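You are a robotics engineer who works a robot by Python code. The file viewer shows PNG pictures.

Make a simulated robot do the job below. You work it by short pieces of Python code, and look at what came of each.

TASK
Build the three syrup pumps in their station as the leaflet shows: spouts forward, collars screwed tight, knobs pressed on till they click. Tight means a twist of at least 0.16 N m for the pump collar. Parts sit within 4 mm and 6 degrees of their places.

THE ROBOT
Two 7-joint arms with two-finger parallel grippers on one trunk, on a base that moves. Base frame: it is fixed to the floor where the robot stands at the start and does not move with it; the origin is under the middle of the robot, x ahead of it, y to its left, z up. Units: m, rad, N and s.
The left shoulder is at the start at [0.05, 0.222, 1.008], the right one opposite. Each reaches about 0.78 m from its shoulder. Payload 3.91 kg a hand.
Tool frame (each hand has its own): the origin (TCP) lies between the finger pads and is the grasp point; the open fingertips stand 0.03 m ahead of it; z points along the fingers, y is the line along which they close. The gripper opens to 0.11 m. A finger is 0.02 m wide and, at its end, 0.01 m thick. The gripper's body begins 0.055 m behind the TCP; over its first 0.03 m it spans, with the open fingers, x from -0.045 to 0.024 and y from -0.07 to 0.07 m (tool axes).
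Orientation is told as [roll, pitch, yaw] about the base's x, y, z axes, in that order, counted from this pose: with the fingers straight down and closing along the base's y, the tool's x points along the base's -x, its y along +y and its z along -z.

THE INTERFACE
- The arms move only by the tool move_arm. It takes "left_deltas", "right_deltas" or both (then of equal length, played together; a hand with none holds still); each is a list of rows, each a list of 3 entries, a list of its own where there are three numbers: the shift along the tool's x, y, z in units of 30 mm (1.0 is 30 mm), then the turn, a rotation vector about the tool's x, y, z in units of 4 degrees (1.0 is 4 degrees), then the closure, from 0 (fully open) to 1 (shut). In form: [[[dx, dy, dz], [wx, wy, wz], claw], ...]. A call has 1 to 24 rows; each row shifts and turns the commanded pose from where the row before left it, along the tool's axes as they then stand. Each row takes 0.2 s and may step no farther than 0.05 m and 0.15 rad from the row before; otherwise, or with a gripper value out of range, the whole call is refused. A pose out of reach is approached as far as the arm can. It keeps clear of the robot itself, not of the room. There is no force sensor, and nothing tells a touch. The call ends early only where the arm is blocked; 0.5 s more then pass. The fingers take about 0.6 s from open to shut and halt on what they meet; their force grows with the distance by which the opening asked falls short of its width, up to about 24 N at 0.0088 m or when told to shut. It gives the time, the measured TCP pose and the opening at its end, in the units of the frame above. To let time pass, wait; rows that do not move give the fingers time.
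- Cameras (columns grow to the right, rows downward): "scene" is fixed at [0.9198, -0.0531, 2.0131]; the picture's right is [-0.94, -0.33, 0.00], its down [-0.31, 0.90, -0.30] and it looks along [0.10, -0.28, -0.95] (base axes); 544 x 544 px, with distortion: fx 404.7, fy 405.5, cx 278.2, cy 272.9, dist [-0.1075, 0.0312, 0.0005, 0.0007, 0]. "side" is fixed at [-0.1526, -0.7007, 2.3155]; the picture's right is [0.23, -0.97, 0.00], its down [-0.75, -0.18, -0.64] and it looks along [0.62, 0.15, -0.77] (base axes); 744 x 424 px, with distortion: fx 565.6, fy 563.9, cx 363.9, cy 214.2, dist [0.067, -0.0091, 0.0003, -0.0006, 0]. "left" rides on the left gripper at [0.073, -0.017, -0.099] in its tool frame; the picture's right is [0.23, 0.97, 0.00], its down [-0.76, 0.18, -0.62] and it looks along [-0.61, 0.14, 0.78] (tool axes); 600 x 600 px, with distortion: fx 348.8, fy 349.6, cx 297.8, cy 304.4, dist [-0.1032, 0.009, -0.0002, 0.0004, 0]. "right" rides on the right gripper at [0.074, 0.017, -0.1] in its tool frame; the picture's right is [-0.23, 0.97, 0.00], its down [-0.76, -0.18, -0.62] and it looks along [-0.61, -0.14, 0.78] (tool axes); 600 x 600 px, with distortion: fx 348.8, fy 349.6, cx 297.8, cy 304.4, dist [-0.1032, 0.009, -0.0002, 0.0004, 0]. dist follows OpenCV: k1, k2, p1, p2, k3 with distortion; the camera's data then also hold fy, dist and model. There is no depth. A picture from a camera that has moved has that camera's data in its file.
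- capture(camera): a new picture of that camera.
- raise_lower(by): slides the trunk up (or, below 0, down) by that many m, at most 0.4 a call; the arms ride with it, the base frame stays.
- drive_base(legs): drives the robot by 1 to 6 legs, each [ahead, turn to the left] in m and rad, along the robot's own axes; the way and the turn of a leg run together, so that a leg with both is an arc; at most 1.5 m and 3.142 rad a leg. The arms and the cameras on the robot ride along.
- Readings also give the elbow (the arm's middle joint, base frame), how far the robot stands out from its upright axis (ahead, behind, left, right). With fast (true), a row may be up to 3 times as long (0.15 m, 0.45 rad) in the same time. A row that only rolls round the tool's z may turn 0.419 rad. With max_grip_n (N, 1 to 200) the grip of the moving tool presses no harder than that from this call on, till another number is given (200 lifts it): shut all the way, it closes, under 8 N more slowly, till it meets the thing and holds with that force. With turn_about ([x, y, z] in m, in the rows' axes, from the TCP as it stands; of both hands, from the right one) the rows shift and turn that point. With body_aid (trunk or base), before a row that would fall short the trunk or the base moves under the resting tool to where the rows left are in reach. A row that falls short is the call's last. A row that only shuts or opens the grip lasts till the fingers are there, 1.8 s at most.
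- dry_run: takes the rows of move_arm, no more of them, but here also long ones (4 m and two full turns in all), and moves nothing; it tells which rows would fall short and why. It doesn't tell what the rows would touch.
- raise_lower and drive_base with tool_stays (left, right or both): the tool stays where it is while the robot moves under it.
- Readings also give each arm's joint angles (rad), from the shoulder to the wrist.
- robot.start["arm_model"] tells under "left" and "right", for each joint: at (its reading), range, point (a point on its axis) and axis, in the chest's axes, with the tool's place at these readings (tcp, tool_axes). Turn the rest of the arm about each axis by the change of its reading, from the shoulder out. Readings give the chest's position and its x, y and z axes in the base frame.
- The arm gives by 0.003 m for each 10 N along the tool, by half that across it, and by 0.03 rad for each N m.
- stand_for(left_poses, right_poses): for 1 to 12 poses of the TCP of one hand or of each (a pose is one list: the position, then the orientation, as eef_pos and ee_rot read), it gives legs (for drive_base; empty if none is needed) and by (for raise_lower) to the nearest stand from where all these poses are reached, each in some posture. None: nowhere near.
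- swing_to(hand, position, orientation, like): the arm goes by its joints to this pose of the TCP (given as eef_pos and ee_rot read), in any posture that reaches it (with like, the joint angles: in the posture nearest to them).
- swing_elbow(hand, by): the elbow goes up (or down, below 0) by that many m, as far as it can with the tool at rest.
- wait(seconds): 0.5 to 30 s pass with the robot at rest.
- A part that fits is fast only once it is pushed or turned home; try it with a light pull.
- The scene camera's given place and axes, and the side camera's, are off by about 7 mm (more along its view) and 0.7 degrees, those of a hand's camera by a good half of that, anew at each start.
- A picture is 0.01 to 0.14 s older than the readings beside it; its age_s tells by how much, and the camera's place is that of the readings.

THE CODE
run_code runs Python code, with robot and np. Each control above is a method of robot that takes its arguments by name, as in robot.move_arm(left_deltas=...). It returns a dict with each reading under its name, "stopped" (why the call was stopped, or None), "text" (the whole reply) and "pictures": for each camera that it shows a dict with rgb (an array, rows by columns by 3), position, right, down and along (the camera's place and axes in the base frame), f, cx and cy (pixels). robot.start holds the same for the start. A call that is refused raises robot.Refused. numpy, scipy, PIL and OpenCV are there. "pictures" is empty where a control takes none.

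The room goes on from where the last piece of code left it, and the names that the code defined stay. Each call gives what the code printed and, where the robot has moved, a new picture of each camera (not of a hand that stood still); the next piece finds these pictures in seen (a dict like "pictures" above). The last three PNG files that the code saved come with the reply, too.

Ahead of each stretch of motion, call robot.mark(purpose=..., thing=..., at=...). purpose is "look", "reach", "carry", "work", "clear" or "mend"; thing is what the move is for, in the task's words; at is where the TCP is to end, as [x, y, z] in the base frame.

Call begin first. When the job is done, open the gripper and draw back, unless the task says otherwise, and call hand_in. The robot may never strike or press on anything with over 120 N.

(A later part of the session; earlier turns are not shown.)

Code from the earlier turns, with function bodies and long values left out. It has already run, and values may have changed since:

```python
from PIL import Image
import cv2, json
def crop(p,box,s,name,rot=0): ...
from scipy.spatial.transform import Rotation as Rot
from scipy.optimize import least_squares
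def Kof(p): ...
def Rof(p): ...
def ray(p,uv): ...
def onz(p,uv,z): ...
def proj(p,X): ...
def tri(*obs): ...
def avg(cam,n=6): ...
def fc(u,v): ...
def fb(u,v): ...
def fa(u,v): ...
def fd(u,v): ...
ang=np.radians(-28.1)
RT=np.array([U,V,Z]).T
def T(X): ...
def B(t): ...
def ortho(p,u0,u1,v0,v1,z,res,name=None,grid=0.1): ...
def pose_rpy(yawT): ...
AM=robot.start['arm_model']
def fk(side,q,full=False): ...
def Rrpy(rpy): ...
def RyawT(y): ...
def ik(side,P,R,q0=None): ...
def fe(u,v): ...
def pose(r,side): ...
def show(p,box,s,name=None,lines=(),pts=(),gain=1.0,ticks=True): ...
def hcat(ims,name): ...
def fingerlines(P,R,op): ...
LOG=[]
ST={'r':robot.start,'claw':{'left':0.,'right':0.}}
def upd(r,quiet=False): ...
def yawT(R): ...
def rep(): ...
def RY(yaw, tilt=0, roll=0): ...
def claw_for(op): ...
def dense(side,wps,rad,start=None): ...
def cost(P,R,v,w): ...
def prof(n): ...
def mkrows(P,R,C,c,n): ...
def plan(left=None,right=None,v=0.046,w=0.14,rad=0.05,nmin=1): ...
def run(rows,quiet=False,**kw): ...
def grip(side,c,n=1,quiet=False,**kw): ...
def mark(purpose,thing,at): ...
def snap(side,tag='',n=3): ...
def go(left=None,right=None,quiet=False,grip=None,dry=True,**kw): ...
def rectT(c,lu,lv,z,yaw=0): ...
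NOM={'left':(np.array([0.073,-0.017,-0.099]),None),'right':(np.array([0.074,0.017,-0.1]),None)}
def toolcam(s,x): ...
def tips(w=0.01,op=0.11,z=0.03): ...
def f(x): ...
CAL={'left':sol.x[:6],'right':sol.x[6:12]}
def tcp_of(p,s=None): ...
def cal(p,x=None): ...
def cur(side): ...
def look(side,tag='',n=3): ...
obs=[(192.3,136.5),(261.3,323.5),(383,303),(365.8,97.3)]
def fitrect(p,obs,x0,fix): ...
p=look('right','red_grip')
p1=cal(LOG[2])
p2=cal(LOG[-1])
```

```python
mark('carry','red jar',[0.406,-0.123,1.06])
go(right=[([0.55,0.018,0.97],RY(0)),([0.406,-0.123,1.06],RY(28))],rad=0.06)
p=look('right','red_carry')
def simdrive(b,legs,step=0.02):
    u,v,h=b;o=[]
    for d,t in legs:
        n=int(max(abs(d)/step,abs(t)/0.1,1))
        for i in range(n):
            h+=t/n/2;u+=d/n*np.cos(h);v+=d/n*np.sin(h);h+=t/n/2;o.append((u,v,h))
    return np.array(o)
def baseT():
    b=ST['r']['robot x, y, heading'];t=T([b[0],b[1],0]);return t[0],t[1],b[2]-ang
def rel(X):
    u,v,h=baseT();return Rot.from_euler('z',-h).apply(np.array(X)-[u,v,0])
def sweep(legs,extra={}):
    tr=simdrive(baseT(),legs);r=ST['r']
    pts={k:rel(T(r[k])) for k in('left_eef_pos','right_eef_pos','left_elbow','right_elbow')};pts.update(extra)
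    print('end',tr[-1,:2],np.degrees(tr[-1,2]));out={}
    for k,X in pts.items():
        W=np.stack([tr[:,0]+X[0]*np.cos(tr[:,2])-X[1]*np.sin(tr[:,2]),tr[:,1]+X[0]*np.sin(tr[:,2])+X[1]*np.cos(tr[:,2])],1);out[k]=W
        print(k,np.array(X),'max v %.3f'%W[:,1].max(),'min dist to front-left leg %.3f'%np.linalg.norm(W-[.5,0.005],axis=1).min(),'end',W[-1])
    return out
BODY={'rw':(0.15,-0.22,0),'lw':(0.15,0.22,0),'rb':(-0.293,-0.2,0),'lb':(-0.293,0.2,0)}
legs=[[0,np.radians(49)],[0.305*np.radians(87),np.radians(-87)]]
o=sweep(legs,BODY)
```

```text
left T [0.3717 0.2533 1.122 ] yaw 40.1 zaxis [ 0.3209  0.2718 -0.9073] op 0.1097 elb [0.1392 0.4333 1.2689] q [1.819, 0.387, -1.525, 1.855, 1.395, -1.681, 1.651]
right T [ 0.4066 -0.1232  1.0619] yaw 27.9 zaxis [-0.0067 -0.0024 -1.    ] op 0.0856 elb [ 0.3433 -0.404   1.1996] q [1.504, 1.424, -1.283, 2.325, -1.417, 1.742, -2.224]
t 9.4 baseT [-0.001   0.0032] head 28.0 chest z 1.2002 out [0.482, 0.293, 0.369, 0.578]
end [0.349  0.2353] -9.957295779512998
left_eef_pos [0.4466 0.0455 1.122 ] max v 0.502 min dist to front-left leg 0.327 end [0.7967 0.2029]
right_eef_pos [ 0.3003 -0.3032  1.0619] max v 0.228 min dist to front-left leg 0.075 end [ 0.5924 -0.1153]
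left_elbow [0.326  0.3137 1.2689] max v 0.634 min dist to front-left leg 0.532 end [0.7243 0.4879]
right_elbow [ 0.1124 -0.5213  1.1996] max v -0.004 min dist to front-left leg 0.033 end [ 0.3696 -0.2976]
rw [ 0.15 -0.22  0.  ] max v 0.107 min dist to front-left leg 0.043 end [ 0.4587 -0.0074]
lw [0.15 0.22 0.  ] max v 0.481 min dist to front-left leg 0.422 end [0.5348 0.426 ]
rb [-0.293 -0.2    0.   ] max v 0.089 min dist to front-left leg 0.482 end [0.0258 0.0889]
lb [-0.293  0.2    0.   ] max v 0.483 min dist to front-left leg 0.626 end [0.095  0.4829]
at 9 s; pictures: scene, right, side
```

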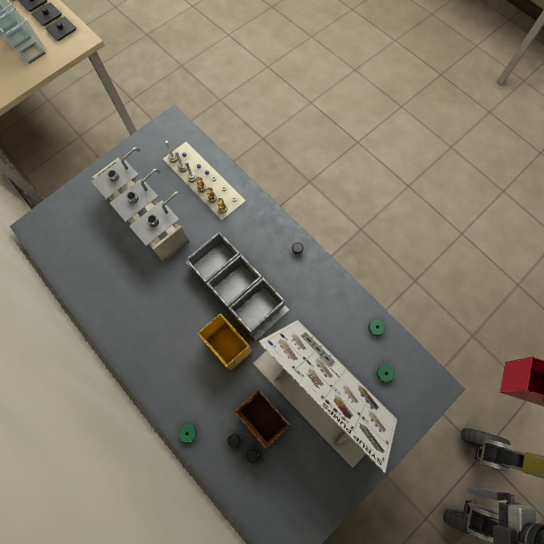

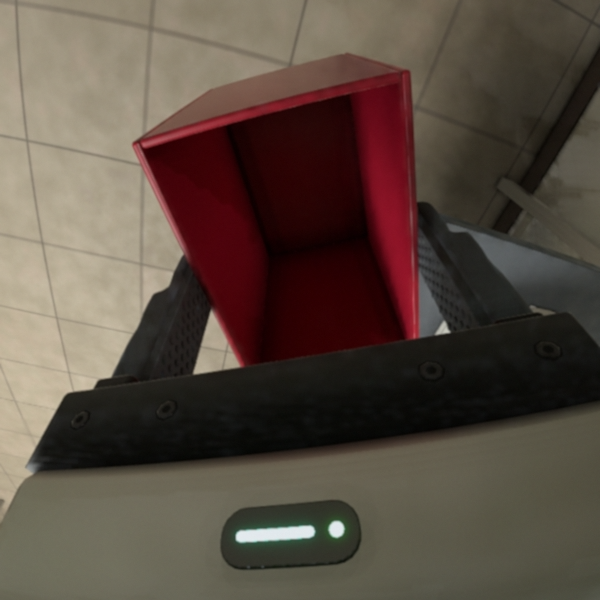

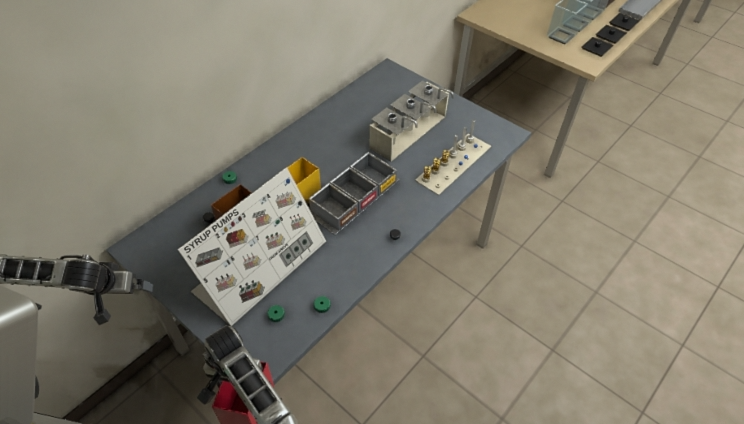

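```python
RG=np.array(AM['left']['range'])
def jac(side,q):
    m=AM[side];R=np.eye(3);t=np.zeros(3);A=[];Pp=[]
    for i in range(7):
        a=np.array(m['axis'][i]);a=a/np.linalg.norm(a);p=np.array(m['point'][i]);A.append(R@a);Pp.append(R@p+t)
        Ri=Rot.from_rotvec(a*(q[i]-m['at'][i])).as_matrix();t=t+R@(p-Ri@p);R=R@Ri
    P=R@np.array(m['tcp'])+t;RR=R@np.array(m['tool_axes']).T
    J=np.array([np.r_[np.cross(a,P-p),a] for a,p in zip(A,Pp)]).T
    return P,RR,J,np.array(Pp)
def simarm(side,wps,q=None,base=None,cz=None,rad=0.05,step=10):
    u,v,h=baseT() if base is None else base;cz=ST['r']['chest position'][2] if cz is None else cz
    q=np.array(ST['r'][side+'_joint angles'] if q is None else q,float);Rb=Rot.from_euler('z',h).as_matrix();tb=np.array([u,v,cz])
    P,R=fk(side,q);Ps,Rs,_=dense(side,wps,rad,start=(Rb@P+tb,Rb@R));out=[]
    for i in range(0,len(Ps),step):
        Pt=Rb.T@(Ps[i]-tb);Rt=Rb.T@Rs[i].as_matrix()
        for it in range(3):
            P,R,J,pts=jac(side,q);e=np.r_[Pt-P,Rot.from_matrix(Rt@R.T).as_rotvec()]
            q=q+J.T@np.linalg.solve(J@J.T+1e-5*np.eye(6),e)
        out.append((q.copy(),pts@Rb.T+tb,Ps[i],np.linalg.norm(e)))
    return out
o=simarm('right',[([0.535,0.022,0.965],RY(0)),([0.551,0.017,0.897],RY(-0.5)),([0.55,0.018,0.97],RY(0)),([0.406,-0.123,1.06],RY(28))],q=[1.569,0.66,-1.4,2.196,-1.471,1.709,-1.597],rad=0.0001)
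for i in (20,40,80):print(o[i][0],o[i][1][3])
o=simarm('left',[([0.373,0.256,1.12],RY(40,25))],q=[1.674,0.859,-1.508,2.103,1.7,-1.658,1.253]);print(o[-1][0],o[-1][1][3])
def swung(side,q,by):
    q=np.array(q,float);P0_,R0_,J,pts=jac(side,q);z0=pts[3,2]
    for i in range(400):
        P,R,J,pts=jac(side,q);n=np.linalg.svd(J)[2][-1];d=jac(side,q+n*1e-3)[3][3,2]-pts[3,2]
        if (pts[3,2]-z0-by)*np.sign(by)>0 or abs(d)<1e-5:break
        q=q+n*0.01*np.sign(d*by);P,R,J,pts=jac(side,q);q=q+np.linalg.pinv(J)@np.r_[P0_-P,Rot.from_matrix(R0_@R.T).as_rotvec()]
    return q
def leafdist(pts):
    # distance of upper arm, forearm and hand axis to the leaflet's face
    S=np.vstack([np.linspace(pts[1],pts[3],15),np.linspace(pts[3],pts[5],15)])
    a=np.array([0.555,0.168,0.765]);e1=np.array([0.42,0.009,0]);e2=np.array([-0.003,0.151,0.266])
    s=np.clip((S-a)@e1/(e1@e1),0,1);t=np.clip((S-a)@e2/(e2@e2),0,1)
    return np.linalg.norm(S-a-np.outer(s,e1)-np.outer(t,e2),axis=1).min()
def summ(o,k=10):
    for i in range(0,len(o),k):
        q,pts,P,e=o[i];print(P,'elb',pts[3],'leaf %.3f'%leafdist(pts),'q',q.round(2),'LIM' if ((q<RG[:,0]+.03)|(q>RG[:,1]-.03)).any() else '', 'ERR' if e>1e-3 else '')
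q=swung('left',ST['r']['left_joint angles'],0.11);print(q,jac('left',q)[3][3])
wp=[([0.74,0.53,1.05],RY(10,25)),([0.77,0.545,0.79],RY(10,25)),([0.70,0.5,1.10],RY(0,25)),([0.6,0.15,1.10],RY(-40,25)),([0.58,0.06,0.79],RY(-45,25)),([0.6,0.15,1.10],RY(-40,25)),([0.80,0.55,1.08],RY(15,25)),([0.945,0.644,0.79],RY(15,25)),([0.83,0.45,1.0],RY(0,0)),([0.83,0.45,0.89],RY(0,0))]
summ(simarm('left',wp,q=q,base=(0.29,0.25,np.radians(-15))))
```

```text
[ 1.4116  0.8185 -1.4933  1.6115 -1.681   1.5363 -1.8615] [ 0.4334 -0.2479  1.1672]
[ 1.3005  0.7826 -1.5398  1.4847 -1.7495  1.3959 -1.9287] [ 0.4312 -0.24    1.1407]
[ 1.5641  1.4364 -1.3565  2.3332 -1.427   1.7211 -2.2334] [ 0.3373 -0.3995  1.2041]
[ 1.8234  0.383  -1.5407  1.8499  1.3951 -1.6683  1.6527] [0.1372 0.4336 1.2716]
[ 2.2747  0.2952 -2.0301  1.855   1.7266 -1.2289  1.6556] [0.2768 0.2917 0.1808]
[0.7348 0.1807 1.123 ] elb [0.6329 0.4601 1.381 ] leaf 0.265 q [ 2.27  0.3  -2.03  1.85  1.73 -1.23  1.66]  
[0.7374 0.3554 1.0865] elb [0.5953 0.6187 1.3461] leaf 0.230 q [ 2.41  0.85 -2.29  2.26  1.51 -1.23  1.63]  
[0.7408 0.5142 1.0445] elb [0.4926 0.7338 1.2023] leaf 0.258 q [ 2.61  1.57 -2.55  2.32  1.21 -1.46  1.2 ] LIM 
[0.755  0.5375 0.92  ] elb [0.5104 0.7268 1.2133] leaf 0.211 q [ 2.36  1.47 -2.82  2.17  0.89 -1.01  1.36] LIM 
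[0.7655 0.5423 0.8147] elb [0.5882 0.6793 1.2124] leaf 0.211 q [ 1.81  1.16 -2.7   1.92  0.59 -0.68  1.82] LIM 
[0.735  0.5225 0.945 ] elb [0.4793 0.737  1.1755] leaf 0.213 q [ 2.56  1.65 -2.86  2.29  0.91 -1.19  1.17] LIM 
[0.6985 0.488  1.0894] elb [0.4867 0.7357 1.1935] leaf 0.266 q [ 2.77  1.62 -2.47  2.46  1.39 -1.6   1.1 ]  
[0.65  0.325 1.1  ] elb [0.5705 0.6242 1.3697] leaf 0.243 q [ 2.57  0.84 -2.25  2.52  1.6  -1.1   1.47] LIM 
[0.6032 0.1604 1.0894] elb [0.6138 0.4527 1.4038] leaf 0.254 q [ 2.37  0.25 -1.98  2.26  1.63 -0.93  1.53]  
[0.59  0.105 0.945] elb [0.6419 0.3326 1.3195] leaf 0.177 q [ 2.03 -0.12 -2.2   2.07  1.13 -0.84  1.92]  
[0.5815 0.067  0.814 ] elb [0.6363 0.2752 1.2051] leaf 0.136 q [ 1.64 -0.33 -2.41  1.72  0.87 -0.8   1.99]  
[0.59  0.105 0.945] elb [0.641  0.3319 1.3206] leaf 0.178 q [ 2.03 -0.12 -2.2   2.07  1.13 -0.84  1.92]  
[0.607  0.1626 1.0908] elb [0.6097 0.4554 1.408 ] leaf 0.255 q [ 2.39  0.26 -2.    2.25  1.64 -0.91  1.51]  
[0.7  0.35 1.09] elb [0.5689 0.6333 1.3616] leaf 0.236 q [ 2.58  0.88 -2.4   2.4   1.54 -1.08  1.42]  
[0.7967 0.5381 1.0728] elb [0.5133 0.719  1.2613] leaf 0.266 q [ 2.76  1.35 -2.72  2.07  1.37 -1.32  1.17] LIM 
[0.8725 0.597  0.935 ] elb [0.5743 0.6832 1.2596] leaf 0.263 q [ 2.2   1.16 -2.73  1.64  1.34 -0.74  1.1 ] LIM 
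[0.9349 0.633  0.8095] elb [0.6415 0.6188 1.1733] leaf 0.257 q [ 1.51  0.9  -2.47  0.98  1.81 -0.42  0.69]  
[0.8875 0.547  0.895 ] elb [0.6284 0.6334 1.2436] leaf 0.219 q [ 1.9   0.95 -2.54  1.39  1.75 -0.78  0.74] LIM 
[0.8401 0.4671 0.978 ] elb [0.626  0.6214 1.285 ] leaf 0.197 q [ 2.09  0.89 -2.47  1.55  1.94 -1.13  0.7 ]  
[0.83  0.45  0.945] elb [0.6363 0.6111 1.2759] leaf 0.163 q [ 2.03  0.85 -2.48  1.59  1.9  -1.04  0.77]  
[0.83 0.45 0.89] elb [0.6506 0.5985 1.2506] leaf 0.134 q [ 1.88  0.81 -2.49  1.53  1.87 -0.92  0.77]
at 9 s; pictures: none, as the robot has not moved
```

```python
legs=[[0,np.radians(12)],[0.22,0],[0.11*np.radians(62),np.radians(-62)]]
o=sweep(legs,BODY)
wp=[([0.77,0.52,1.09],RY(-75,15)),([0.77,0.545,0.9],RY(-90,15)),([0.77,0.545,0.79],RY(-90,15)),([0.77,0.52,1.09],RY(-90,15)),([0.66,0.2,1.09],RY(-90,15)),([0.605,0.015,0.79],RY(-90,15)),([0.66,0.2,1.09],RY(-60,15)),([0.83,0.55,1.08],RY(10,30)),([0.945,0.644,0.79],RY(25,30)),([0.83,0.52,1.09],RY(10,30)),([0.72,0.2,1.09],RY(-40,30)),([0.70,0.0,0.79],RY(-55,30)),([0.72,0.2,1.09],RY(-30,10)),([0.83,0.45,1.09],RY(0,0)),([0.83,0.45,0.89],RY(0,0))]
for by in (0,0.06):
    q=swung('left',ST['r']['left_joint angles'],by) if by else None
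    print(by);summ(simarm('left',wp,q=q,base=(0.28,0.162,np.radians(-22))),20)
```

```text
end [0.2794 0.1625] -21.957295779513093
left_eef_pos [0.4466 0.0455 1.122 ] max v 0.467 min dist to front-left leg 0.213 end [0.7105 0.0378]
right_eef_pos [ 0.3003 -0.3032  1.0619] max v 0.106 min dist to front-left leg 0.018 end [ 0.4445 -0.2309]
left_elbow [0.326  0.3137 1.2689] max v 0.595 min dist to front-left leg 0.382 end [0.699  0.3316]
right_elbow [ 0.1124 -0.5213  1.1996] max v -0.182 min dist to front-left leg 0.207 end [ 0.1887 -0.363 ]
rw [ 0.15 -0.22  0.  ] max v 0.073 min dist to front-left leg 0.082 end [ 0.3362 -0.0976]
lw [0.15 0.22 0.  ] max v 0.423 min dist to front-left leg 0.306 end [0.5007 0.3105]
rb [-0.293 -0.2    0.   ] max v 0.087 min dist to front-left leg 0.473 end [-0.0672  0.0866]
lb [-0.293  0.2    0.   ] max v 0.458 min dist to front-left leg 0.616 end [0.0824 0.4576]
0
[0.713 0.039 1.123] elb [0.699  0.3336 1.2706] leaf 0.200 q [ 1.82  0.39 -1.52  1.86  1.4  -1.68  1.65]  
[0.767  0.4951 1.0878] elb [0.4914 0.6361 1.1973] leaf 0.223 q [ 1.73  1.74 -1.47  1.77  1.8  -1.66 -0.86]  
[0.77   0.5424 0.9134] elb [0.5017 0.633  1.1948] leaf 0.222 q [ 1.53  1.7  -1.88  1.55  1.86 -1.18 -1.44]  
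[0.77   0.5428 0.8203] elb [0.5463 0.614  1.1849] leaf 0.218 q [ 1.38  1.53 -2.09  1.38  2.06 -0.86 -1.61]  
[0.7654 0.5077 1.079 ] elb [0.4955 0.6349 1.1965] leaf 0.223 q [ 1.75  1.73 -1.51  1.7   1.82 -1.71 -1.17]  
[0.6618 0.2044 1.0789] elb [0.6383 0.539  1.2266] leaf 0.211 q [ 1.75  1.14 -1.52  2.3   1.77 -1.42 -0.01]  
[0.6089 0.028  0.811 ] elb [0.687  0.3378 1.091 ] leaf 0.051 q [ 1.2   0.38 -1.86  1.8   1.01 -1.02  0.4 ]  
[0.6642 0.2063 1.08  ] elb [0.6417 0.535  1.2251] leaf 0.209 q [ 1.73  1.12 -1.47  2.37  1.64 -1.47  0.6 ]  
[0.8272 0.5397 1.0711] elb [0.4732 0.6407 1.1947] leaf 0.223 q [ 1.69  1.81 -1.55  1.92  1.27 -1.3   0.69]  
[0.9364 0.6358 0.812 ] elb [0.6183 0.5547 1.1433] leaf 0.194 q [ 1.18  1.18 -1.97  0.83  1.65 -0.45  0.65]  
[0.8303 0.513  1.0789] elb [0.4895 0.6366 1.1926] leaf 0.223 q [ 1.78  1.75 -1.6   1.95  1.24 -1.36  0.77]  
[0.7231 0.2037 1.0789] elb [0.6273 0.5519 1.2241] leaf 0.208 q [ 1.76  1.19 -1.6   2.37  1.32 -1.29  0.91]  
[0.7014 0.0138 0.8108] elb [0.6876 0.3525 1.0921] leaf 0.044 q [ 1.19  0.43 -1.88  1.7   0.64 -0.88  1.1 ]  
[0.7228 0.1995 1.0765] elb [0.6631 0.5019 1.2383] leaf 0.207 q [ 1.78  0.98 -1.59  2.12  1.61 -1.55  1.  ]  
[0.8233 0.4347 1.0811] elb [0.5857 0.5895 1.217 ] leaf 0.218 q [ 1.81  1.38 -1.62  1.64  1.63 -1.76  0.65]  
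[0.83 0.45 0.89] elb [0.5958 0.5819 1.1853] leaf 0.134 q [ 1.46  1.34 -1.84  1.54  1.56 -1.2   0.59]  
0.06
[0.713 0.039 1.123] elb [0.6772 0.3365 1.3314] leaf 0.217 q [ 2.07  0.37 -1.8   1.85  1.57 -1.44  1.67]  
[0.767  0.4951 1.0878] elb [0.4969 0.6336 1.1776] leaf 0.222 q [ 2.15  1.75 -1.82  1.77  1.74 -1.74 -0.84]  
[0.77   0.5424 0.9134] elb [0.4952 0.6339 1.1744] leaf 0.222 q [ 1.99  1.74 -2.25  1.55  1.77 -1.25 -1.42]  
[0.77   0.5428 0.8203] elb [0.5514 0.6116 1.1913] leaf 0.218 q [ 1.82  1.51 -2.56  1.38  2.11 -0.83 -1.63] LIM 
[0.7654 0.5077 1.079 ] elb [0.5003 0.6325 1.1773] leaf 0.222 q [ 2.18  1.74 -1.88  1.7   1.76 -1.78 -1.16]  
[0.6618 0.2044 1.0789] elb [0.628  0.5401 1.2701] leaf 0.219 q [ 2.11  1.11 -1.92  2.3   1.85 -1.26 -0.05]  
[0.6089 0.028  0.811 ] elb [0.6996 0.3063 1.1449] leaf 0.104 q [ 1.42  0.29 -2.12  1.8   1.1  -0.81  0.55]  
[0.6642 0.2063 1.08  ] elb [0.6298 0.5373 1.272 ] leaf 0.219 q [ 2.1   1.1  -1.89  2.37  1.71 -1.3   0.58]  
[0.8272 0.5397 1.0711] elb [0.4788 0.6369 1.1618] leaf 0.222 q [ 2.17  1.83 -1.93  1.92  1.19 -1.42  0.65]  
[0.9364 0.6358 0.812 ] elb [0.6321 0.5435 1.1582] leaf 0.194 q [ 1.37  1.13 -2.36  0.83  1.91 -0.36  0.6 ]  
[0.8303 0.513  1.0789] elb [0.4958 0.6321 1.1603] leaf 0.221 q [ 2.36  1.79 -2.08  1.95  1.17 -1.48  0.72]  
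[0.7231 0.2037 1.0789] elb [0.6164 0.5492 1.2794] leaf 0.218 q [ 2.24  1.14 -2.13  2.37  1.38 -1.09  0.95]  
[0.7014 0.0138 0.8108] elb [0.7014 0.3171 1.1472] leaf 0.095 q [ 1.43  0.32 -2.18  1.7   0.66 -0.73  1.37]  
[0.7228 0.1995 1.0765] elb [0.6451 0.4969 1.3084] leaf 0.220 q [ 2.21  0.91 -2.08  2.12  1.75 -1.29  0.97]  
[0.8233 0.4347 1.0811] elb [0.5806 0.5892 1.2467] leaf 0.221 q [ 2.31  1.35 -2.21  1.64  1.73 -1.64  0.64]  
[0.83 0.45 0.89] elb [0.6075 0.5718 1.2178] leaf 0.134 q [ 1.89  1.27 -2.39  1.54  1.69 -1.06  0.58]
at 9 s; pictures: none, as the robot has not moved
```

```python
mark('reach','knob',[0.71,0.04,1.12])
r=upd(robot.drive_base(legs=[[float(a),float(b)] for a,b in legs]))
p=look('left','L0')
```

```text
left T [0.6868 0.2271 1.1225] yaw 13.0 zaxis [ 0.4086  0.0956 -0.9077] op 0.1097 elb [0.5579 0.4897 1.2753] q [1.833, 0.386, -1.541, 1.855, 1.405, -1.669, 1.655]
right T [ 0.5472 -0.1263  1.062 ] yaw 0.8 zaxis [-0.004   0.0009 -1.    ] op 0.0856 elb [ 0.3646 -0.3398  1.2028] q [1.503, 1.426, -1.283, 2.328, -1.421, 1.737, -2.222]
t 17.9 baseT [0.2385 0.1677] head 1.2 chest z 1.2009 out [0.481, 0.293, 0.368, 0.578]
STOPPED stopped in leg 3: the robot was blocked (the scanner: something stands in the base's way); the commanded pose is now the measured one
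t: 17.9
left_eef_pos: [0.7128, -0.1232, 1.1225]
left_ee_rot: [0.001, -0.433, -0.263]
left_opening: 0.1097
left_joint angles: [1.833, 0.386, -1.541, 1.855, 1.405, -1.669, 1.655]
left_elbow: [0.7228, 0.1692, 1.2753]
right_eef_pos: [0.4232, -0.3691, 1.062]
right_ee_rot: [0.001, 0.004, -0.477]
right_opening: 0.0856
right_joint angles: [1.503, 1.426, -1.283, 2.328, -1.421, 1.737, -2.222]
right_elbow: [0.1616, -0.4715, 1.2028]
trunk travel left (down, up): [-0.442, 0.04]
robot x, y, heading: [0.2894, 0.0356, -0.469]
stands out: [0.481, 0.293, 0.368, 0.578]
chest position: [0.2916, 0.0365, 1.2009]
chest axes: [[0.8913, -0.4534, -0.0001], [0.4534, 0.8913, 0.0001], [0.0, -0.0001, 1.0]]
stopped in leg 3: the robot was blocked (the scanner: something stands in the base's way); the commanded pose is now the measured one
at 18 s; pictures: scene, right, left, side
```

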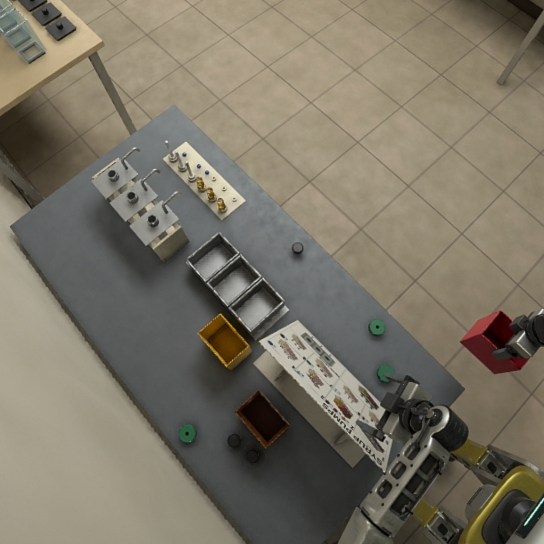

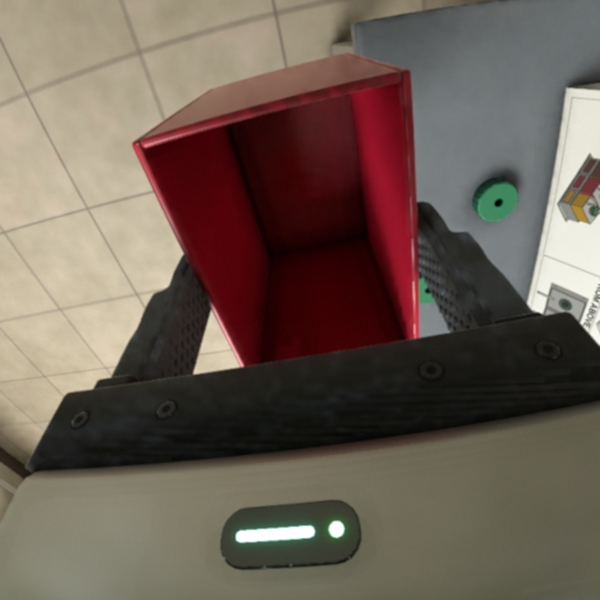

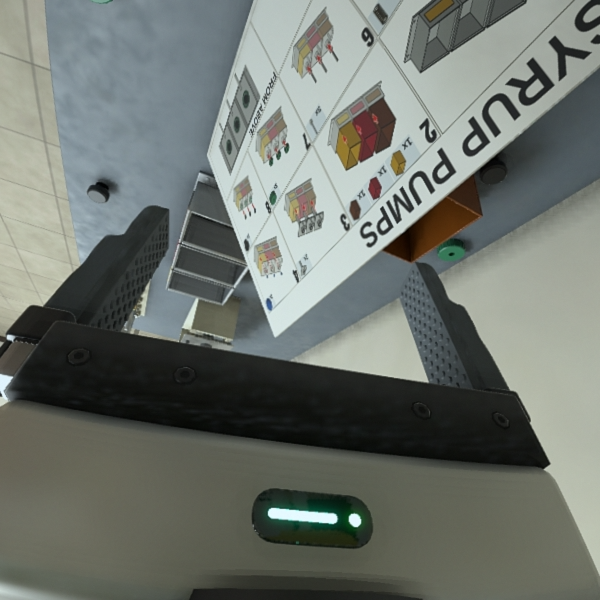

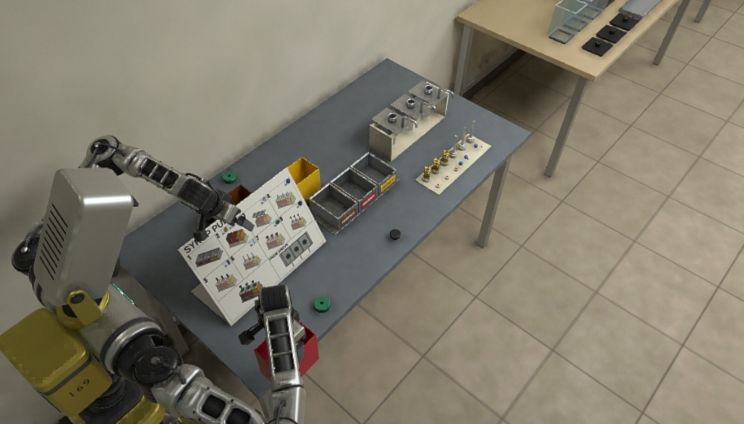

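```python
pL0=p
o=sweep([[0,np.radians(-34)]],BODY)
mark('reach','knob',[0.64,-0.03,1.12])
r=upd(robot.drive_base(legs=[[0,float(np.radians(-34))]]))
p=look('left','L1')
src=np.float32([[0,0]]);
def leafrect(p,name):
    a=np.array([0.552,0.319,1.031]);e1=np.array([0.42,0.008,0]);e2=np.array([0.004,-0.151,-0.266])
    s,t=np.meshgrid(np.linspace(-.02,1.02,1300),np.linspace(-.02,1.02,950));X=B(a+s[...,None]*e1+t[...,None]*e2)
    uv=proj(p,X.reshape(-1,3)).reshape(950,1300,2).astype(np.float32)
    Image.fromarray(cv2.remap(p['rgb'],uv[...,0],uv[...,1],cv2.INTER_CUBIC)).save(name)
leafrect(pL0,'a.png')
```

```text
end [0.2385 0.1677] -32.77172059163561
left_eef_pos [0.4495 0.0497 1.1225] max v 0.174 min dist to front-left leg 0.149 end [ 0.6434 -0.0338]
right_eef_pos [ 0.3023 -0.3005  1.062 ] max v -0.161 min dist to front-left leg 0.166 end [ 0.33   -0.2486]
left_elbow [0.3262 0.3151 1.2753] max v 0.450 min dist to front-left leg 0.311 end [0.6834 0.2561]
right_elbow [ 0.1152 -0.5101  1.2028] max v -0.324 min dist to front-left leg 0.407 end [ 0.0593 -0.3236]
rw [ 0.15 -0.22  0.  ] max v -0.066 min dist to front-left leg 0.151 end [ 0.2456 -0.0985]
lw [0.15 0.22 0.  ] max v 0.372 min dist to front-left leg 0.267 end [0.4837 0.2715]
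rb [-0.293 -0.2    0.   ] max v 0.158 min dist to front-left leg 0.573 end [-0.1161  0.1581]
lb [-0.293  0.2    0.   ] max v 0.494 min dist to front-left leg 0.632 end [0.1004 0.4945]
left T [ 0.6476 -0.0239  1.1224] yaw -19.6 zaxis [ 0.3974 -0.1428 -0.9064] op 0.1097 elb [0.6825 0.2695 1.2734] q [1.831, 0.386, -1.541, 1.854, 1.403, -1.669, 1.653]
right T [ 0.3384 -0.2436  1.0622] yaw -31.9 zaxis [-0.0037  0.0035 -1.    ] op 0.0856 elb [ 0.0659 -0.3242  1.1995] q [1.501, 1.424, -1.283, 2.327, -1.422, 1.737, -2.222]
t 20.1 baseT [0.2417 0.1718] head -31.4 chest z 1.2008 out [0.482, 0.293, 0.368, 0.578]
at 20 s; pictures: scene, right, left, side, a.png
```

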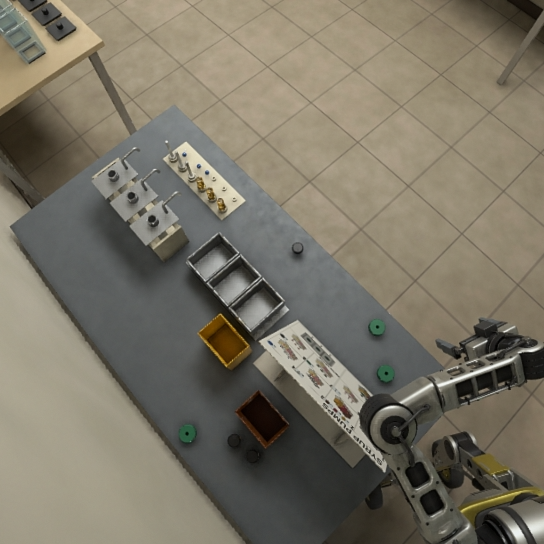

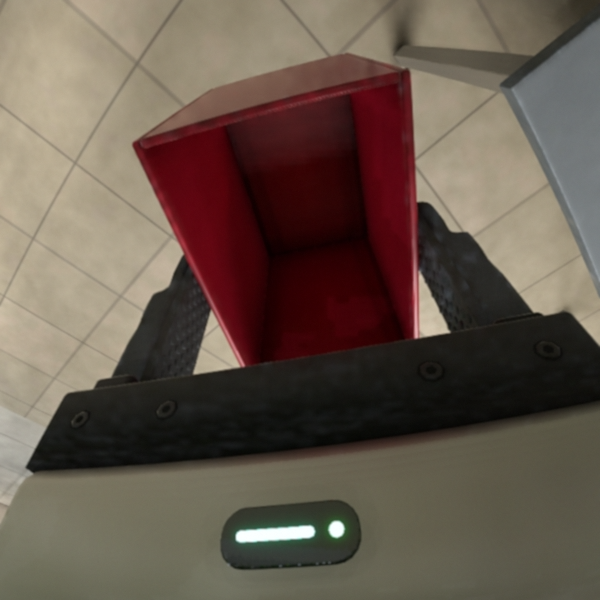

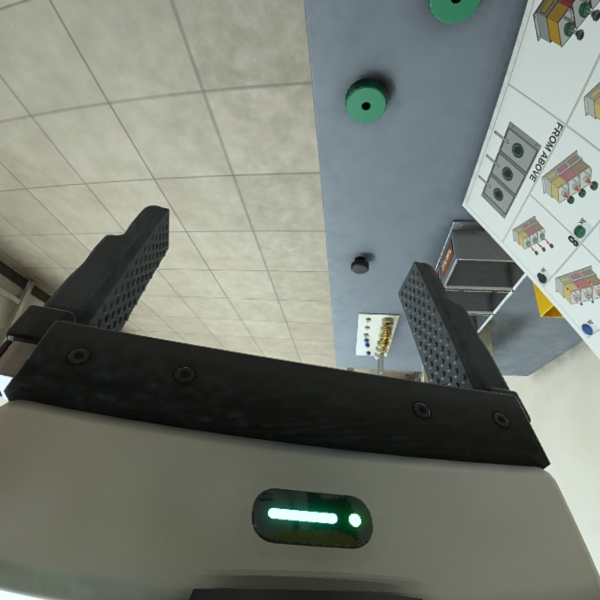

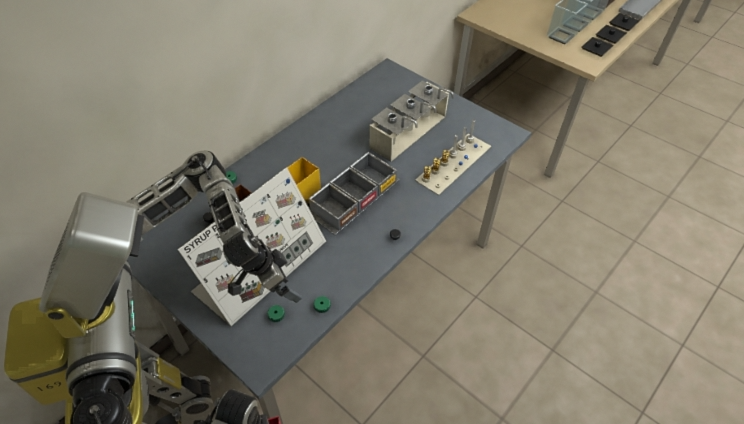

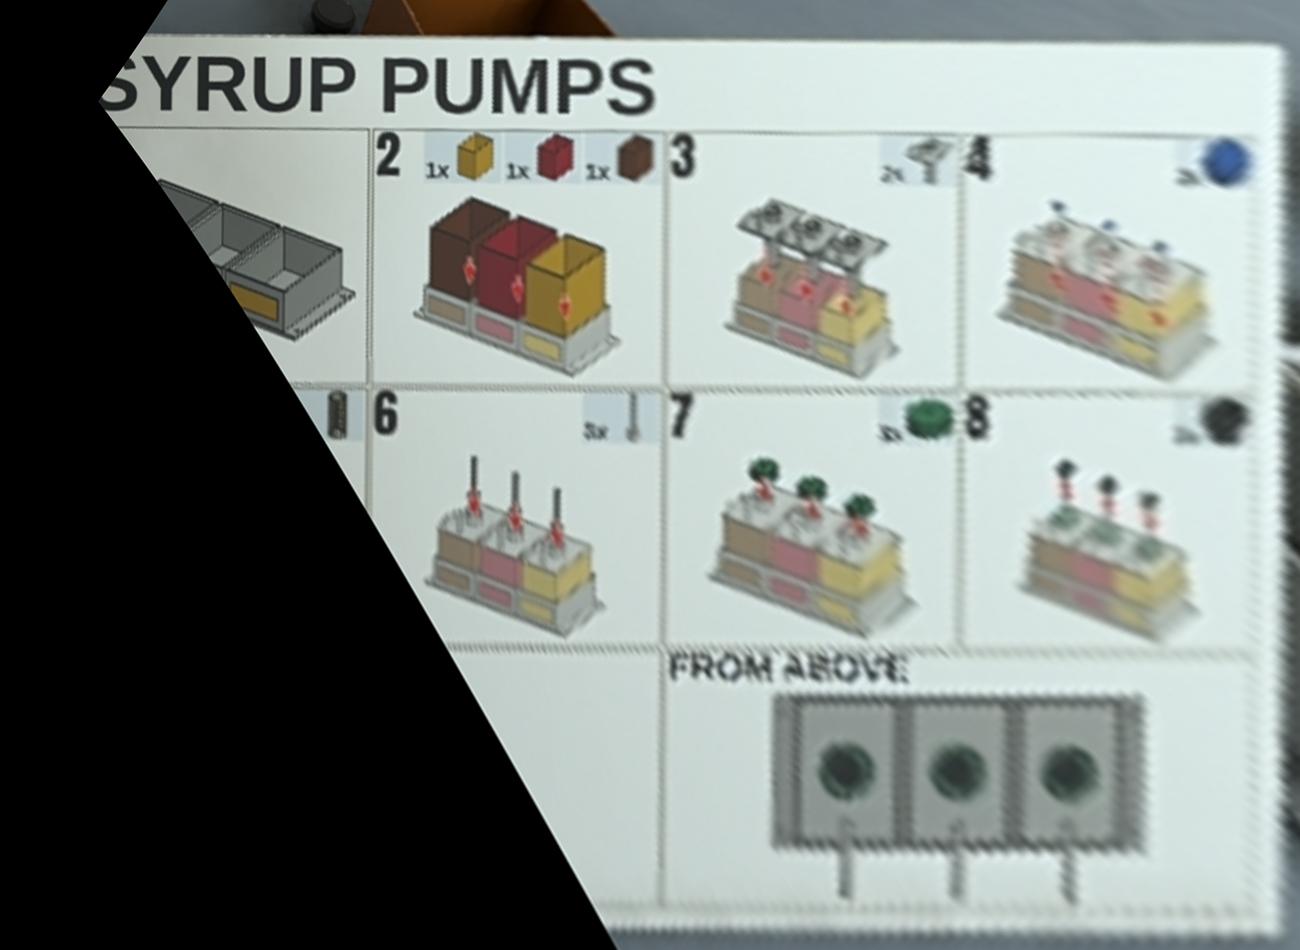

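```python
def baseT():
    r=ST['r'];t=T(r['chest position']);x=T(r['chest axes'][0]);return t[0],t[1],np.arctan2(x[1],x[0])
print(baseT(),np.degrees(baseT()[2]),T(ST['r']['chest axes'][0]),T(ST['r']['chest axes'][1]))
wp=[([0.76,0.2,1.10],RY(-55,18)),([0.77,0.52,1.09],RY(-85,15)),([0.77,0.545,0.9],RY(-90,15)),([0.77,0.545,0.80],RY(-90,15)),([0.77,0.52,1.09],RY(-90,15)),([0.72,0.2,1.09],RY(-70,15)),([0.70,-0.005,0.80],RY(-30,15)),([0.72,0.2,1.09],RY(-60,15)),([0.84,0.53,1.09],RY(-90,15)),([0.84,0.56,0.8],RY(-90,15)),([0.82,0.52,1.09],RY(-90,15)),([0.72,0.2,1.09],RY(-70,15)),([0.62,-0.005,0.80],RY(-50,15)),([0.72,0.2,1.09],RY(-30,20)),([0.83,0.55,1.08],RY(10,35)),([0.945,0.644,0.79],RY(28,35)),([0.83,0.52,1.09],RY(10,35)),([0.8,0.2,1.09],RY(-20,35)),([0.86,0.08,0.79],RY(-25,35)),([0.8,0.2,1.09],RY(-20,10)),([0.83,0.45,1.09],RY(0,0)),([0.83,0.45,0.89],RY(0,0))]
for by in (0,0.07):
    q=swung('left',ST['r']['left_joint angles'],by) if by else None
    print(by);summ(simarm('left',wp,q=q),20)
```

```text
(np.float64(0.2399951489677636), np.float64(0.1694093812985011), np.float64(-0.5502977206096915)) -31.52973686660466 [ 0.8524 -0.523  -0.0002] [0.523  0.8524 0.0002]
0
[ 0.6467 -0.0237  1.1228] elb [0.6809 0.2693 1.2742] leaf 0.203 q [ 1.83  0.39 -1.54  1.85  1.4  -1.67  1.65]  
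[0.7561 0.2071 1.1004] elb [0.6292 0.5213 1.2194] leaf 0.207 q [ 1.74  1.3  -1.48  2.03  1.62 -1.48  0.34]  
[0.7694 0.5014 1.0837] elb [0.4943 0.6151 1.191 ] leaf 0.225 q [ 1.75  1.86 -1.47  1.63  1.78 -1.73 -1.12]  
[0.77   0.5422 0.9155] elb [0.496  0.6143 1.1867] leaf 0.225 q [ 1.67  1.85 -1.97  1.46  1.85 -1.23 -1.5 ]  
[0.77   0.5426 0.8309] elb [0.5378 0.5962 1.1858] leaf 0.219 q [ 1.64  1.69 -2.32  1.31  2.1  -0.92 -1.67]  
[0.7679 0.5073 1.0788] elb [0.4947 0.6149 1.1896] leaf 0.225 q [ 1.76  1.86 -1.5   1.6   1.78 -1.75 -1.23]  
[0.721  0.2033 1.0788] elb [0.6272 0.524  1.2167] leaf 0.206 q [ 1.73  1.31 -1.52  2.12  1.67 -1.46  0.14]  
[0.7014 0.0094 0.8204] elb [0.6799 0.3035 1.1053] leaf 0.076 q [ 1.23  0.49 -1.76  1.57  0.98 -1.15  1.3 ]  
[0.7235 0.2043 1.0797] elb [0.6279 0.523  1.2178] leaf 0.207 q [ 1.74  1.31 -1.53  2.13  1.63 -1.47  0.34]  
[0.8349 0.517  1.0798] elb [0.5537 0.5876 1.2017] leaf 0.219 q [ 1.75  1.64 -1.51  1.25  1.74 -1.75 -1.37]  
[0.8391 0.557  0.8248] elb [0.6055 0.545  1.1663] leaf 0.198 q [ 1.21  1.38 -2.03  0.82  2.46 -1.02 -1.93]  
[0.8165 0.5079 1.0792] elb [0.5378 0.5966 1.199 ] leaf 0.221 q [ 1.74  1.7  -1.5   1.37  1.76 -1.74 -1.31]  
[0.7197 0.2032 1.0792] elb [0.6271 0.524  1.2163] leaf 0.206 q [ 1.72  1.31 -1.51  2.12  1.67 -1.46  0.15]  
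[0.6268 0.0089 0.8197] elb [0.6772 0.307  1.0968] leaf 0.067 q [ 1.19  0.49 -1.79  1.78  0.89 -1.15  1.16]  
[0.7203 0.2049 1.0798] elb [0.63   0.5207 1.2145] leaf 0.205 q [ 1.69  1.3  -1.48  2.25  1.44 -1.52  0.98]  
[0.8297 0.5398 1.0705] elb [0.4559 0.6252 1.1882] leaf 0.228 q [ 1.69  2.   -1.56  1.89  1.2  -1.21  0.66]  
[0.9364 0.6358 0.812 ] elb [0.6249 0.5202 1.1489] leaf 0.184 q [ 1.18  1.26 -2.22  0.75  1.83 -0.29  0.74]  
[0.8334 0.5132 1.0783] elb [0.4735 0.6201 1.1728] leaf 0.225 q [ 1.86  1.95 -1.65  1.93  1.14 -1.32  0.71]  
[0.8035 0.2075 1.0783] elb [0.6272 0.5235 1.2207] leaf 0.199 q [ 1.81  1.31 -1.71  2.14  1.13 -1.31  1.09]  
[0.8554 0.0891 0.8128] elb [0.6843 0.3687 1.1221] leaf 0.051 q [ 1.26  0.71 -1.9   1.42  0.67 -0.76  1.39]  
[0.804  0.2035 1.0754] elb [0.6563 0.4779 1.2407] leaf 0.205 q [ 1.86  1.11 -1.74  1.79  1.58 -1.52  0.87]  
[0.8281 0.4346 1.0802] elb [0.5802 0.5693 1.2094] leaf 0.216 q [ 1.95  1.53 -1.74  1.55  1.58 -1.78  0.57]  
[0.83 0.45 0.89] elb [0.5896 0.5619 1.194 ] leaf 0.134 q [ 1.62  1.49 -2.04  1.46  1.62 -1.16  0.51]  
0.07
[ 0.6467 -0.0237  1.1228] elb [0.6537 0.2753 1.3447] leaf 0.223 q [ 2.12  0.35 -1.86  1.85  1.6  -1.39  1.67]  
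[0.7561 0.2071 1.1004] elb [0.6223 0.5241 1.2498] leaf 0.215 q [ 2.14  1.28 -1.94  2.03  1.69 -1.37  0.33]  
[0.7694 0.5014 1.0837] elb [0.5055 0.6074 1.1547] leaf 0.219 q [ 2.23  1.87 -1.79  1.63  1.65 -1.88 -1.1 ]  
[0.77   0.5422 0.9155] elb [0.4842 0.6106 1.1342] leaf 0.219 q [ 2.19  1.96 -2.24  1.46  1.62 -1.43 -1.47]  
[0.77   0.5426 0.8309] elb [0.5049 0.6018 1.1281] leaf 0.213 q [ 2.33  1.9  -2.66  1.31  1.72 -1.16 -1.57] LIM 
[0.7679 0.5073 1.0788] elb [0.5048 0.6078 1.1554] leaf 0.219 q [ 2.21  1.87 -1.79  1.6   1.66 -1.88 -1.21]  
[0.721  0.2033 1.0788] elb [0.6217 0.5257 1.2458] leaf 0.215 q [ 2.11  1.29 -1.96  2.12  1.73 -1.36  0.13]  
[0.7014 0.0094 0.8204] elb [0.6886 0.277  1.1569] leaf 0.131 q [ 1.45  0.42 -2.08  1.57  1.13 -0.96  1.42]  
[0.7235 0.2043 1.0797] elb [0.622  0.5247 1.2488] leaf 0.215 q [ 2.14  1.28 -1.98  2.13  1.69 -1.36  0.33]  
[0.8349 0.517  1.0798] elb [0.5557 0.5862 1.1928] leaf 0.217 q [ 2.22  1.65 -1.93  1.25  1.7  -1.78 -1.37]  
[0.8391 0.557  0.8248] elb [0.6166 0.5352 1.1778] leaf 0.198 q [ 1.48  1.33 -2.48  0.82  2.67 -0.98 -2.  ]  
[0.8165 0.5079 1.0792] elb [0.5421 0.5935 1.1809] leaf 0.217 q [ 2.24  1.71 -1.91  1.37  1.68 -1.81 -1.3 ]  
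[0.7197 0.2032 1.0792] elb [0.6209 0.5259 1.2491] leaf 0.216 q [ 2.16  1.29 -2.    2.12  1.74 -1.34  0.13]  
[0.6268 0.0089 0.8197] elb [0.6877 0.2733 1.156 ] leaf 0.131 q [ 1.45  0.4  -2.11  1.78  1.01 -0.95  1.33]  
[0.7203 0.2049 1.0798] elb [0.623  0.523  1.2506] leaf 0.215 q [ 2.15  1.28 -1.98  2.25  1.49 -1.39  1.  ]  
[0.8297 0.5398 1.0705] elb [0.4681 0.6127 1.125 ] leaf 0.219 q [ 2.23  2.03 -1.87  1.89  1.06 -1.42  0.56]  
[0.9364 0.6358 0.812 ] elb [0.6354 0.5089 1.1564] leaf 0.183 q [ 1.33  1.2  -2.54  0.75  2.12 -0.22  0.63] LIM 
[0.8334 0.5132 1.0783] elb [0.5631 0.383  1.4447] leaf 0.229 q [ 2.75  0.39 -4.12  1.93  1.32  0.28  1.66] LIM 
[0.8035 0.2075 1.0783] elb [0.5501 0.3478 1.4574] leaf 0.217 q [ 2.77  0.3  -3.28  2.14  1.35 -0.17  1.63] LIM 
[0.8554 0.0891 0.8128] elb [0.6917 0.2772 1.2113] leaf 0.130 q [ 1.67  0.39 -2.7   1.42  0.65 -0.44  2.07] LIM 
[0.804  0.2035 1.0754] elb [0.5279 0.1551 1.4027] leaf 0.229 q [ 2.41 -0.33 -3.8   1.79  0.92  0.88  2.42] LIM 
[0.8281 0.4346 1.0802] elb [0.6218 0.2716 1.3893] leaf 0.229 q [ 2.31  0.16 -4.17  1.55  0.71  1.09  2.42] LIM 
[0.83 0.45 0.89] elb [0.6836 0.3118 1.2869] leaf 0.132 q [ 1.95  0.41 -3.87  1.46  0.87  0.73  2.31] LIM
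at 20 s; pictures: none, as the robot has not moved
```

```python
mark('reach','knob',[0.771,0.546,0.80])
upd(robot.swing_elbow(hand='left',by=0.06))
wp=[([0.76,0.25,1.11],RY(-58,18)),([0.77,0.555,1.08],RY(-88,15),claw_for(0.062)),([0.771,0.56,0.90],RY(-90,15))]
summ(simarm('left',wp))
go(left=wp,rad=0.1,nmin=10)
p=look('left','knob2_pre')
def circ(c,r,z=None,n=40):
    c=np.array([c[0],c[1],c[2] if z is None else z]);a=np.linspace(0,2*np.pi,n+1);return B(c+r*np.stack([np.cos(a),np.sin(a),0*a],1))
show(p,(100,20,500,400),3,'a.png',lines=[circ((.7717,.5455,.79),.018),circ((.838,.557,.79),.018)],gain=1.6);
```

```text
left T [ 0.6475 -0.0239  1.1222] yaw -19.6 zaxis [ 0.3957 -0.1422 -0.9073] op 0.1097 elb [0.6616 0.2731 1.3296] q [2.061, 0.365, -1.794, 1.854, 1.564, -1.449, 1.672]
right T [ 0.3385 -0.2435  1.0623] yaw -31.9 zaxis [-0.0037  0.0035 -1.    ] op 0.0856 elb [ 0.0659 -0.3242  1.1995] q [1.503, 1.424, -1.281, 2.327, -1.421, 1.738, -2.222]
t 21.2 baseT [0.2418 0.1718] head -31.5 chest z 1.2004 out [0.482, 0.293, 0.369, 0.578]
[ 0.6466 -0.0237  1.1225] elb [0.6612 0.2751 1.3306] leaf 0.220 q [ 2.06  0.37 -1.79  1.85  1.56 -1.45  1.67]  
[0.7033 0.1131 1.1163] elb [0.6619 0.4436 1.2877] leaf 0.214 q [ 2.08  0.96 -1.82  2.13  1.58 -1.38  1.04]  
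[0.7558 0.2517 1.1092] elb [0.5983 0.5532 1.2266] leaf 0.215 q [ 2.1   1.43 -1.83  2.05  1.71 -1.47  0.16]  
[0.765  0.4025 1.095 ] elb [0.5239 0.6022 1.1732] leaf 0.219 q [ 2.14  1.78 -1.78  1.88  1.73 -1.7  -0.58]  
[0.7694 0.5354 1.0751] elb [0.4983 0.6108 1.1584] leaf 0.220 q [ 2.13  1.89 -1.73  1.53  1.64 -1.87 -1.28]  
[0.7705 0.5575 0.99  ] elb [0.4823 0.6142 1.1475] leaf 0.221 q [ 2.1   1.95 -1.94  1.47  1.63 -1.64 -1.44]  
[0.771 0.56  0.9  ] elb [0.4885 0.6114 1.1427] leaf 0.219 q [ 2.12  1.93 -2.26  1.37  1.69 -1.36 -1.55]  
left T [0.7696 0.5571 0.9003] yaw -90.0 zaxis [-0.0009 -0.2561 -0.9666] op 0.0619 elb [0.4889 0.613  1.1413] q [2.096, 1.93, -2.238, 1.398, 1.688, -1.356, -1.529]
right T [ 0.3383 -0.2436  1.0622] yaw -31.9 zaxis [-0.0037  0.0035 -1.    ] op 0.0856 elb [ 0.0682 -0.327   1.1986] q [1.504, 1.424, -1.279, 2.325, -1.417, 1.742, -2.222]
t 25.2 baseT [0.2418 0.1718] head -31.5 chest z 1.1976 out [0.35, 0.293, 0.707, 0.578]
at 25 s; pictures: scene, left, side, a.png
```

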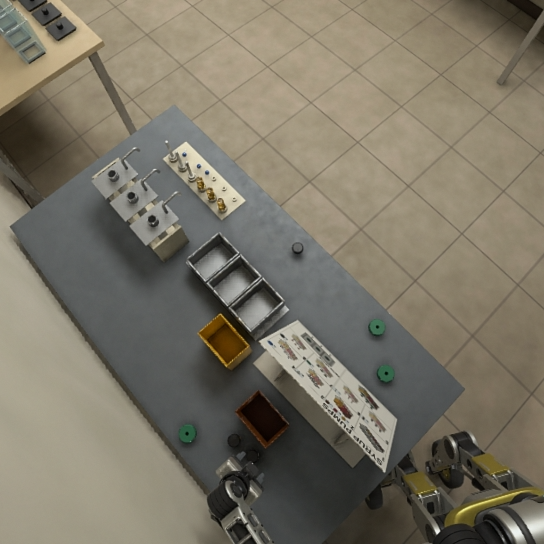

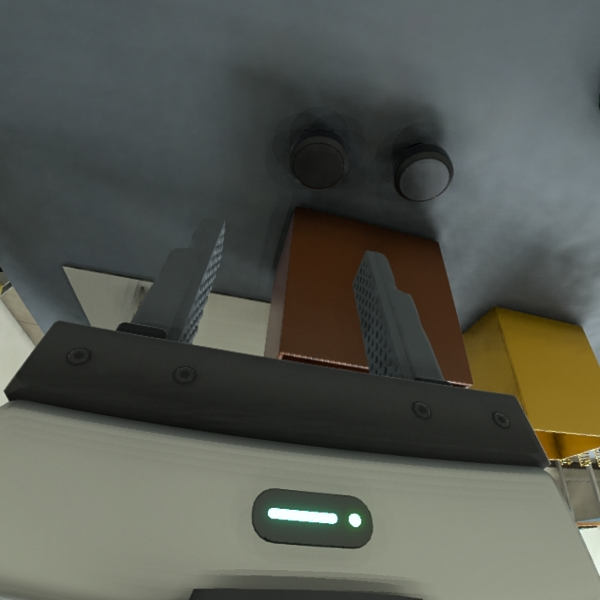

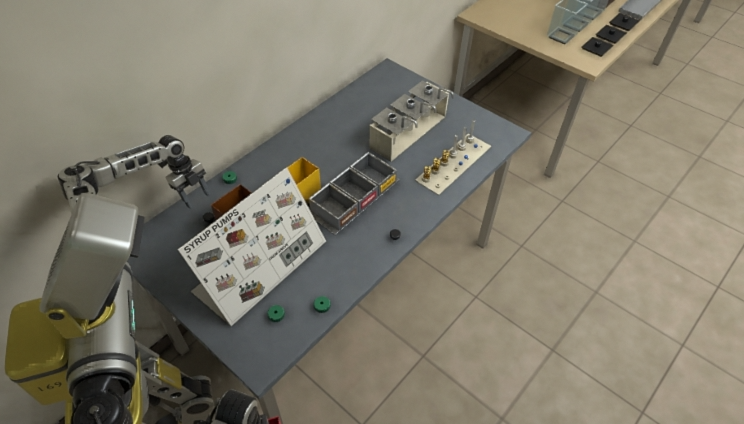

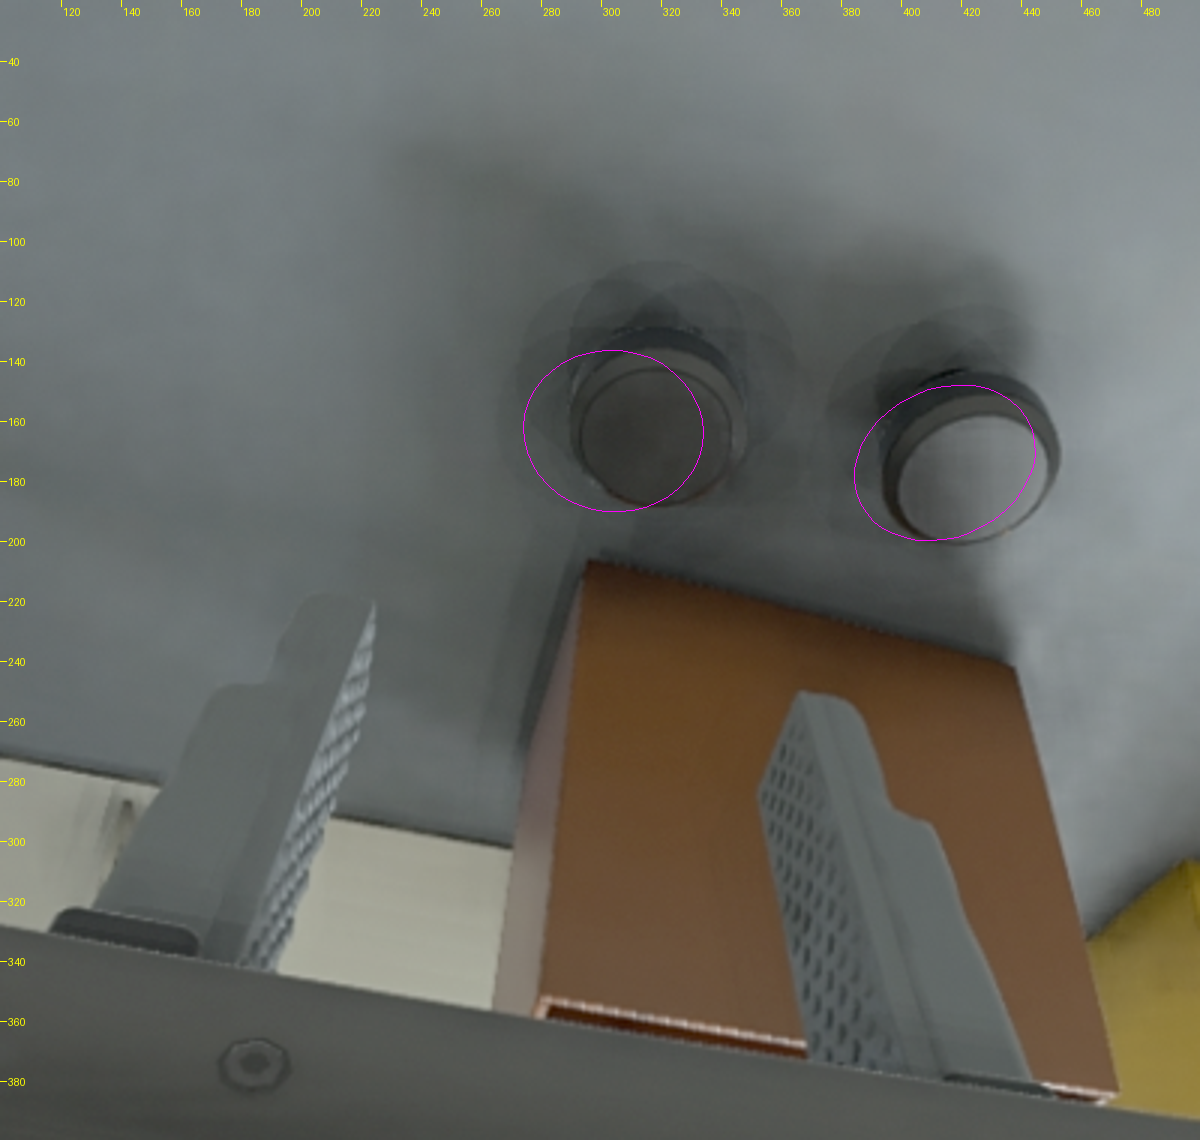

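```python
pk=p
for z in (.752,.756,.76,.764):
    A=T(onz(pk,(295,206.5),z));C=T(onz(pk,(437.5,241.5),z));print(z,A,C,np.linalg.norm(A-C))
for z in (.88,.885,.89):
    A=T(onz(pk,(278,352),z));C=T(onz(pk,(472.5,384.5),z));print(z,A,C,np.linalg.norm(A-C))
for z in (.778,.782,.786,.79): print(z,T(onz(pk,(318.3,165),z)),T(onz(pk,(423.5,179),z)))
pL1=cal([q for q in LOG if q['tag']=='L1'][0])
hcat([show(pL0,(470,145,520,195),10,gain=1.6),show(pL0,(75,165,125,215),10,gain=1.6),show(pL1,(335,240,385,290),10,gain=1.6)],'a.png')
hcat([show(pL0,(430,230,475,275),10,gain=1.6),show(pL1,(340,75,395,130),9,gain=1.6),show(pL1,(425,0,485,50),8,gain=1.6)],'b.png')
```

```text
0.752 [0.7772 0.4852 0.752 ] [0.9044 0.4838 0.752 ] 0.12721755694917453
0.756 [0.7768 0.4882 0.756 ] [0.9018 0.4869 0.756 ] 0.12498831640319785
0.76 [0.7764 0.4912 0.76  ] [0.8991 0.4899 0.76  ] 0.12275907585722139
0.764 [0.776  0.4943 0.764 ] [0.8965 0.493  0.764 ] 0.12052983531124471
0.88 [0.7769 0.4779 0.88  ] [0.9107 0.475  0.88  ] 0.13384057264357585
0.885 [0.7757 0.4869 0.885 ] [0.9028 0.4842 0.885 ] 0.12716660827434118
0.89 [0.7745 0.4959 0.89  ] [0.895  0.4934 0.89  ] 0.12049264390510638
0.778 [0.7817 0.5407 0.778 ] [0.8503 0.55   0.778 ]
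0.782 [0.7811 0.543  0.782 ] [0.8484 0.5521 0.782 ]
0.786 [0.7805 0.5454 0.786 ] [0.8464 0.5543 0.786 ]
0.79 [0.78   0.5477 0.79  ] [0.8445 0.5564 0.79  ]
at 25 s; pictures: a.png, b.png
```

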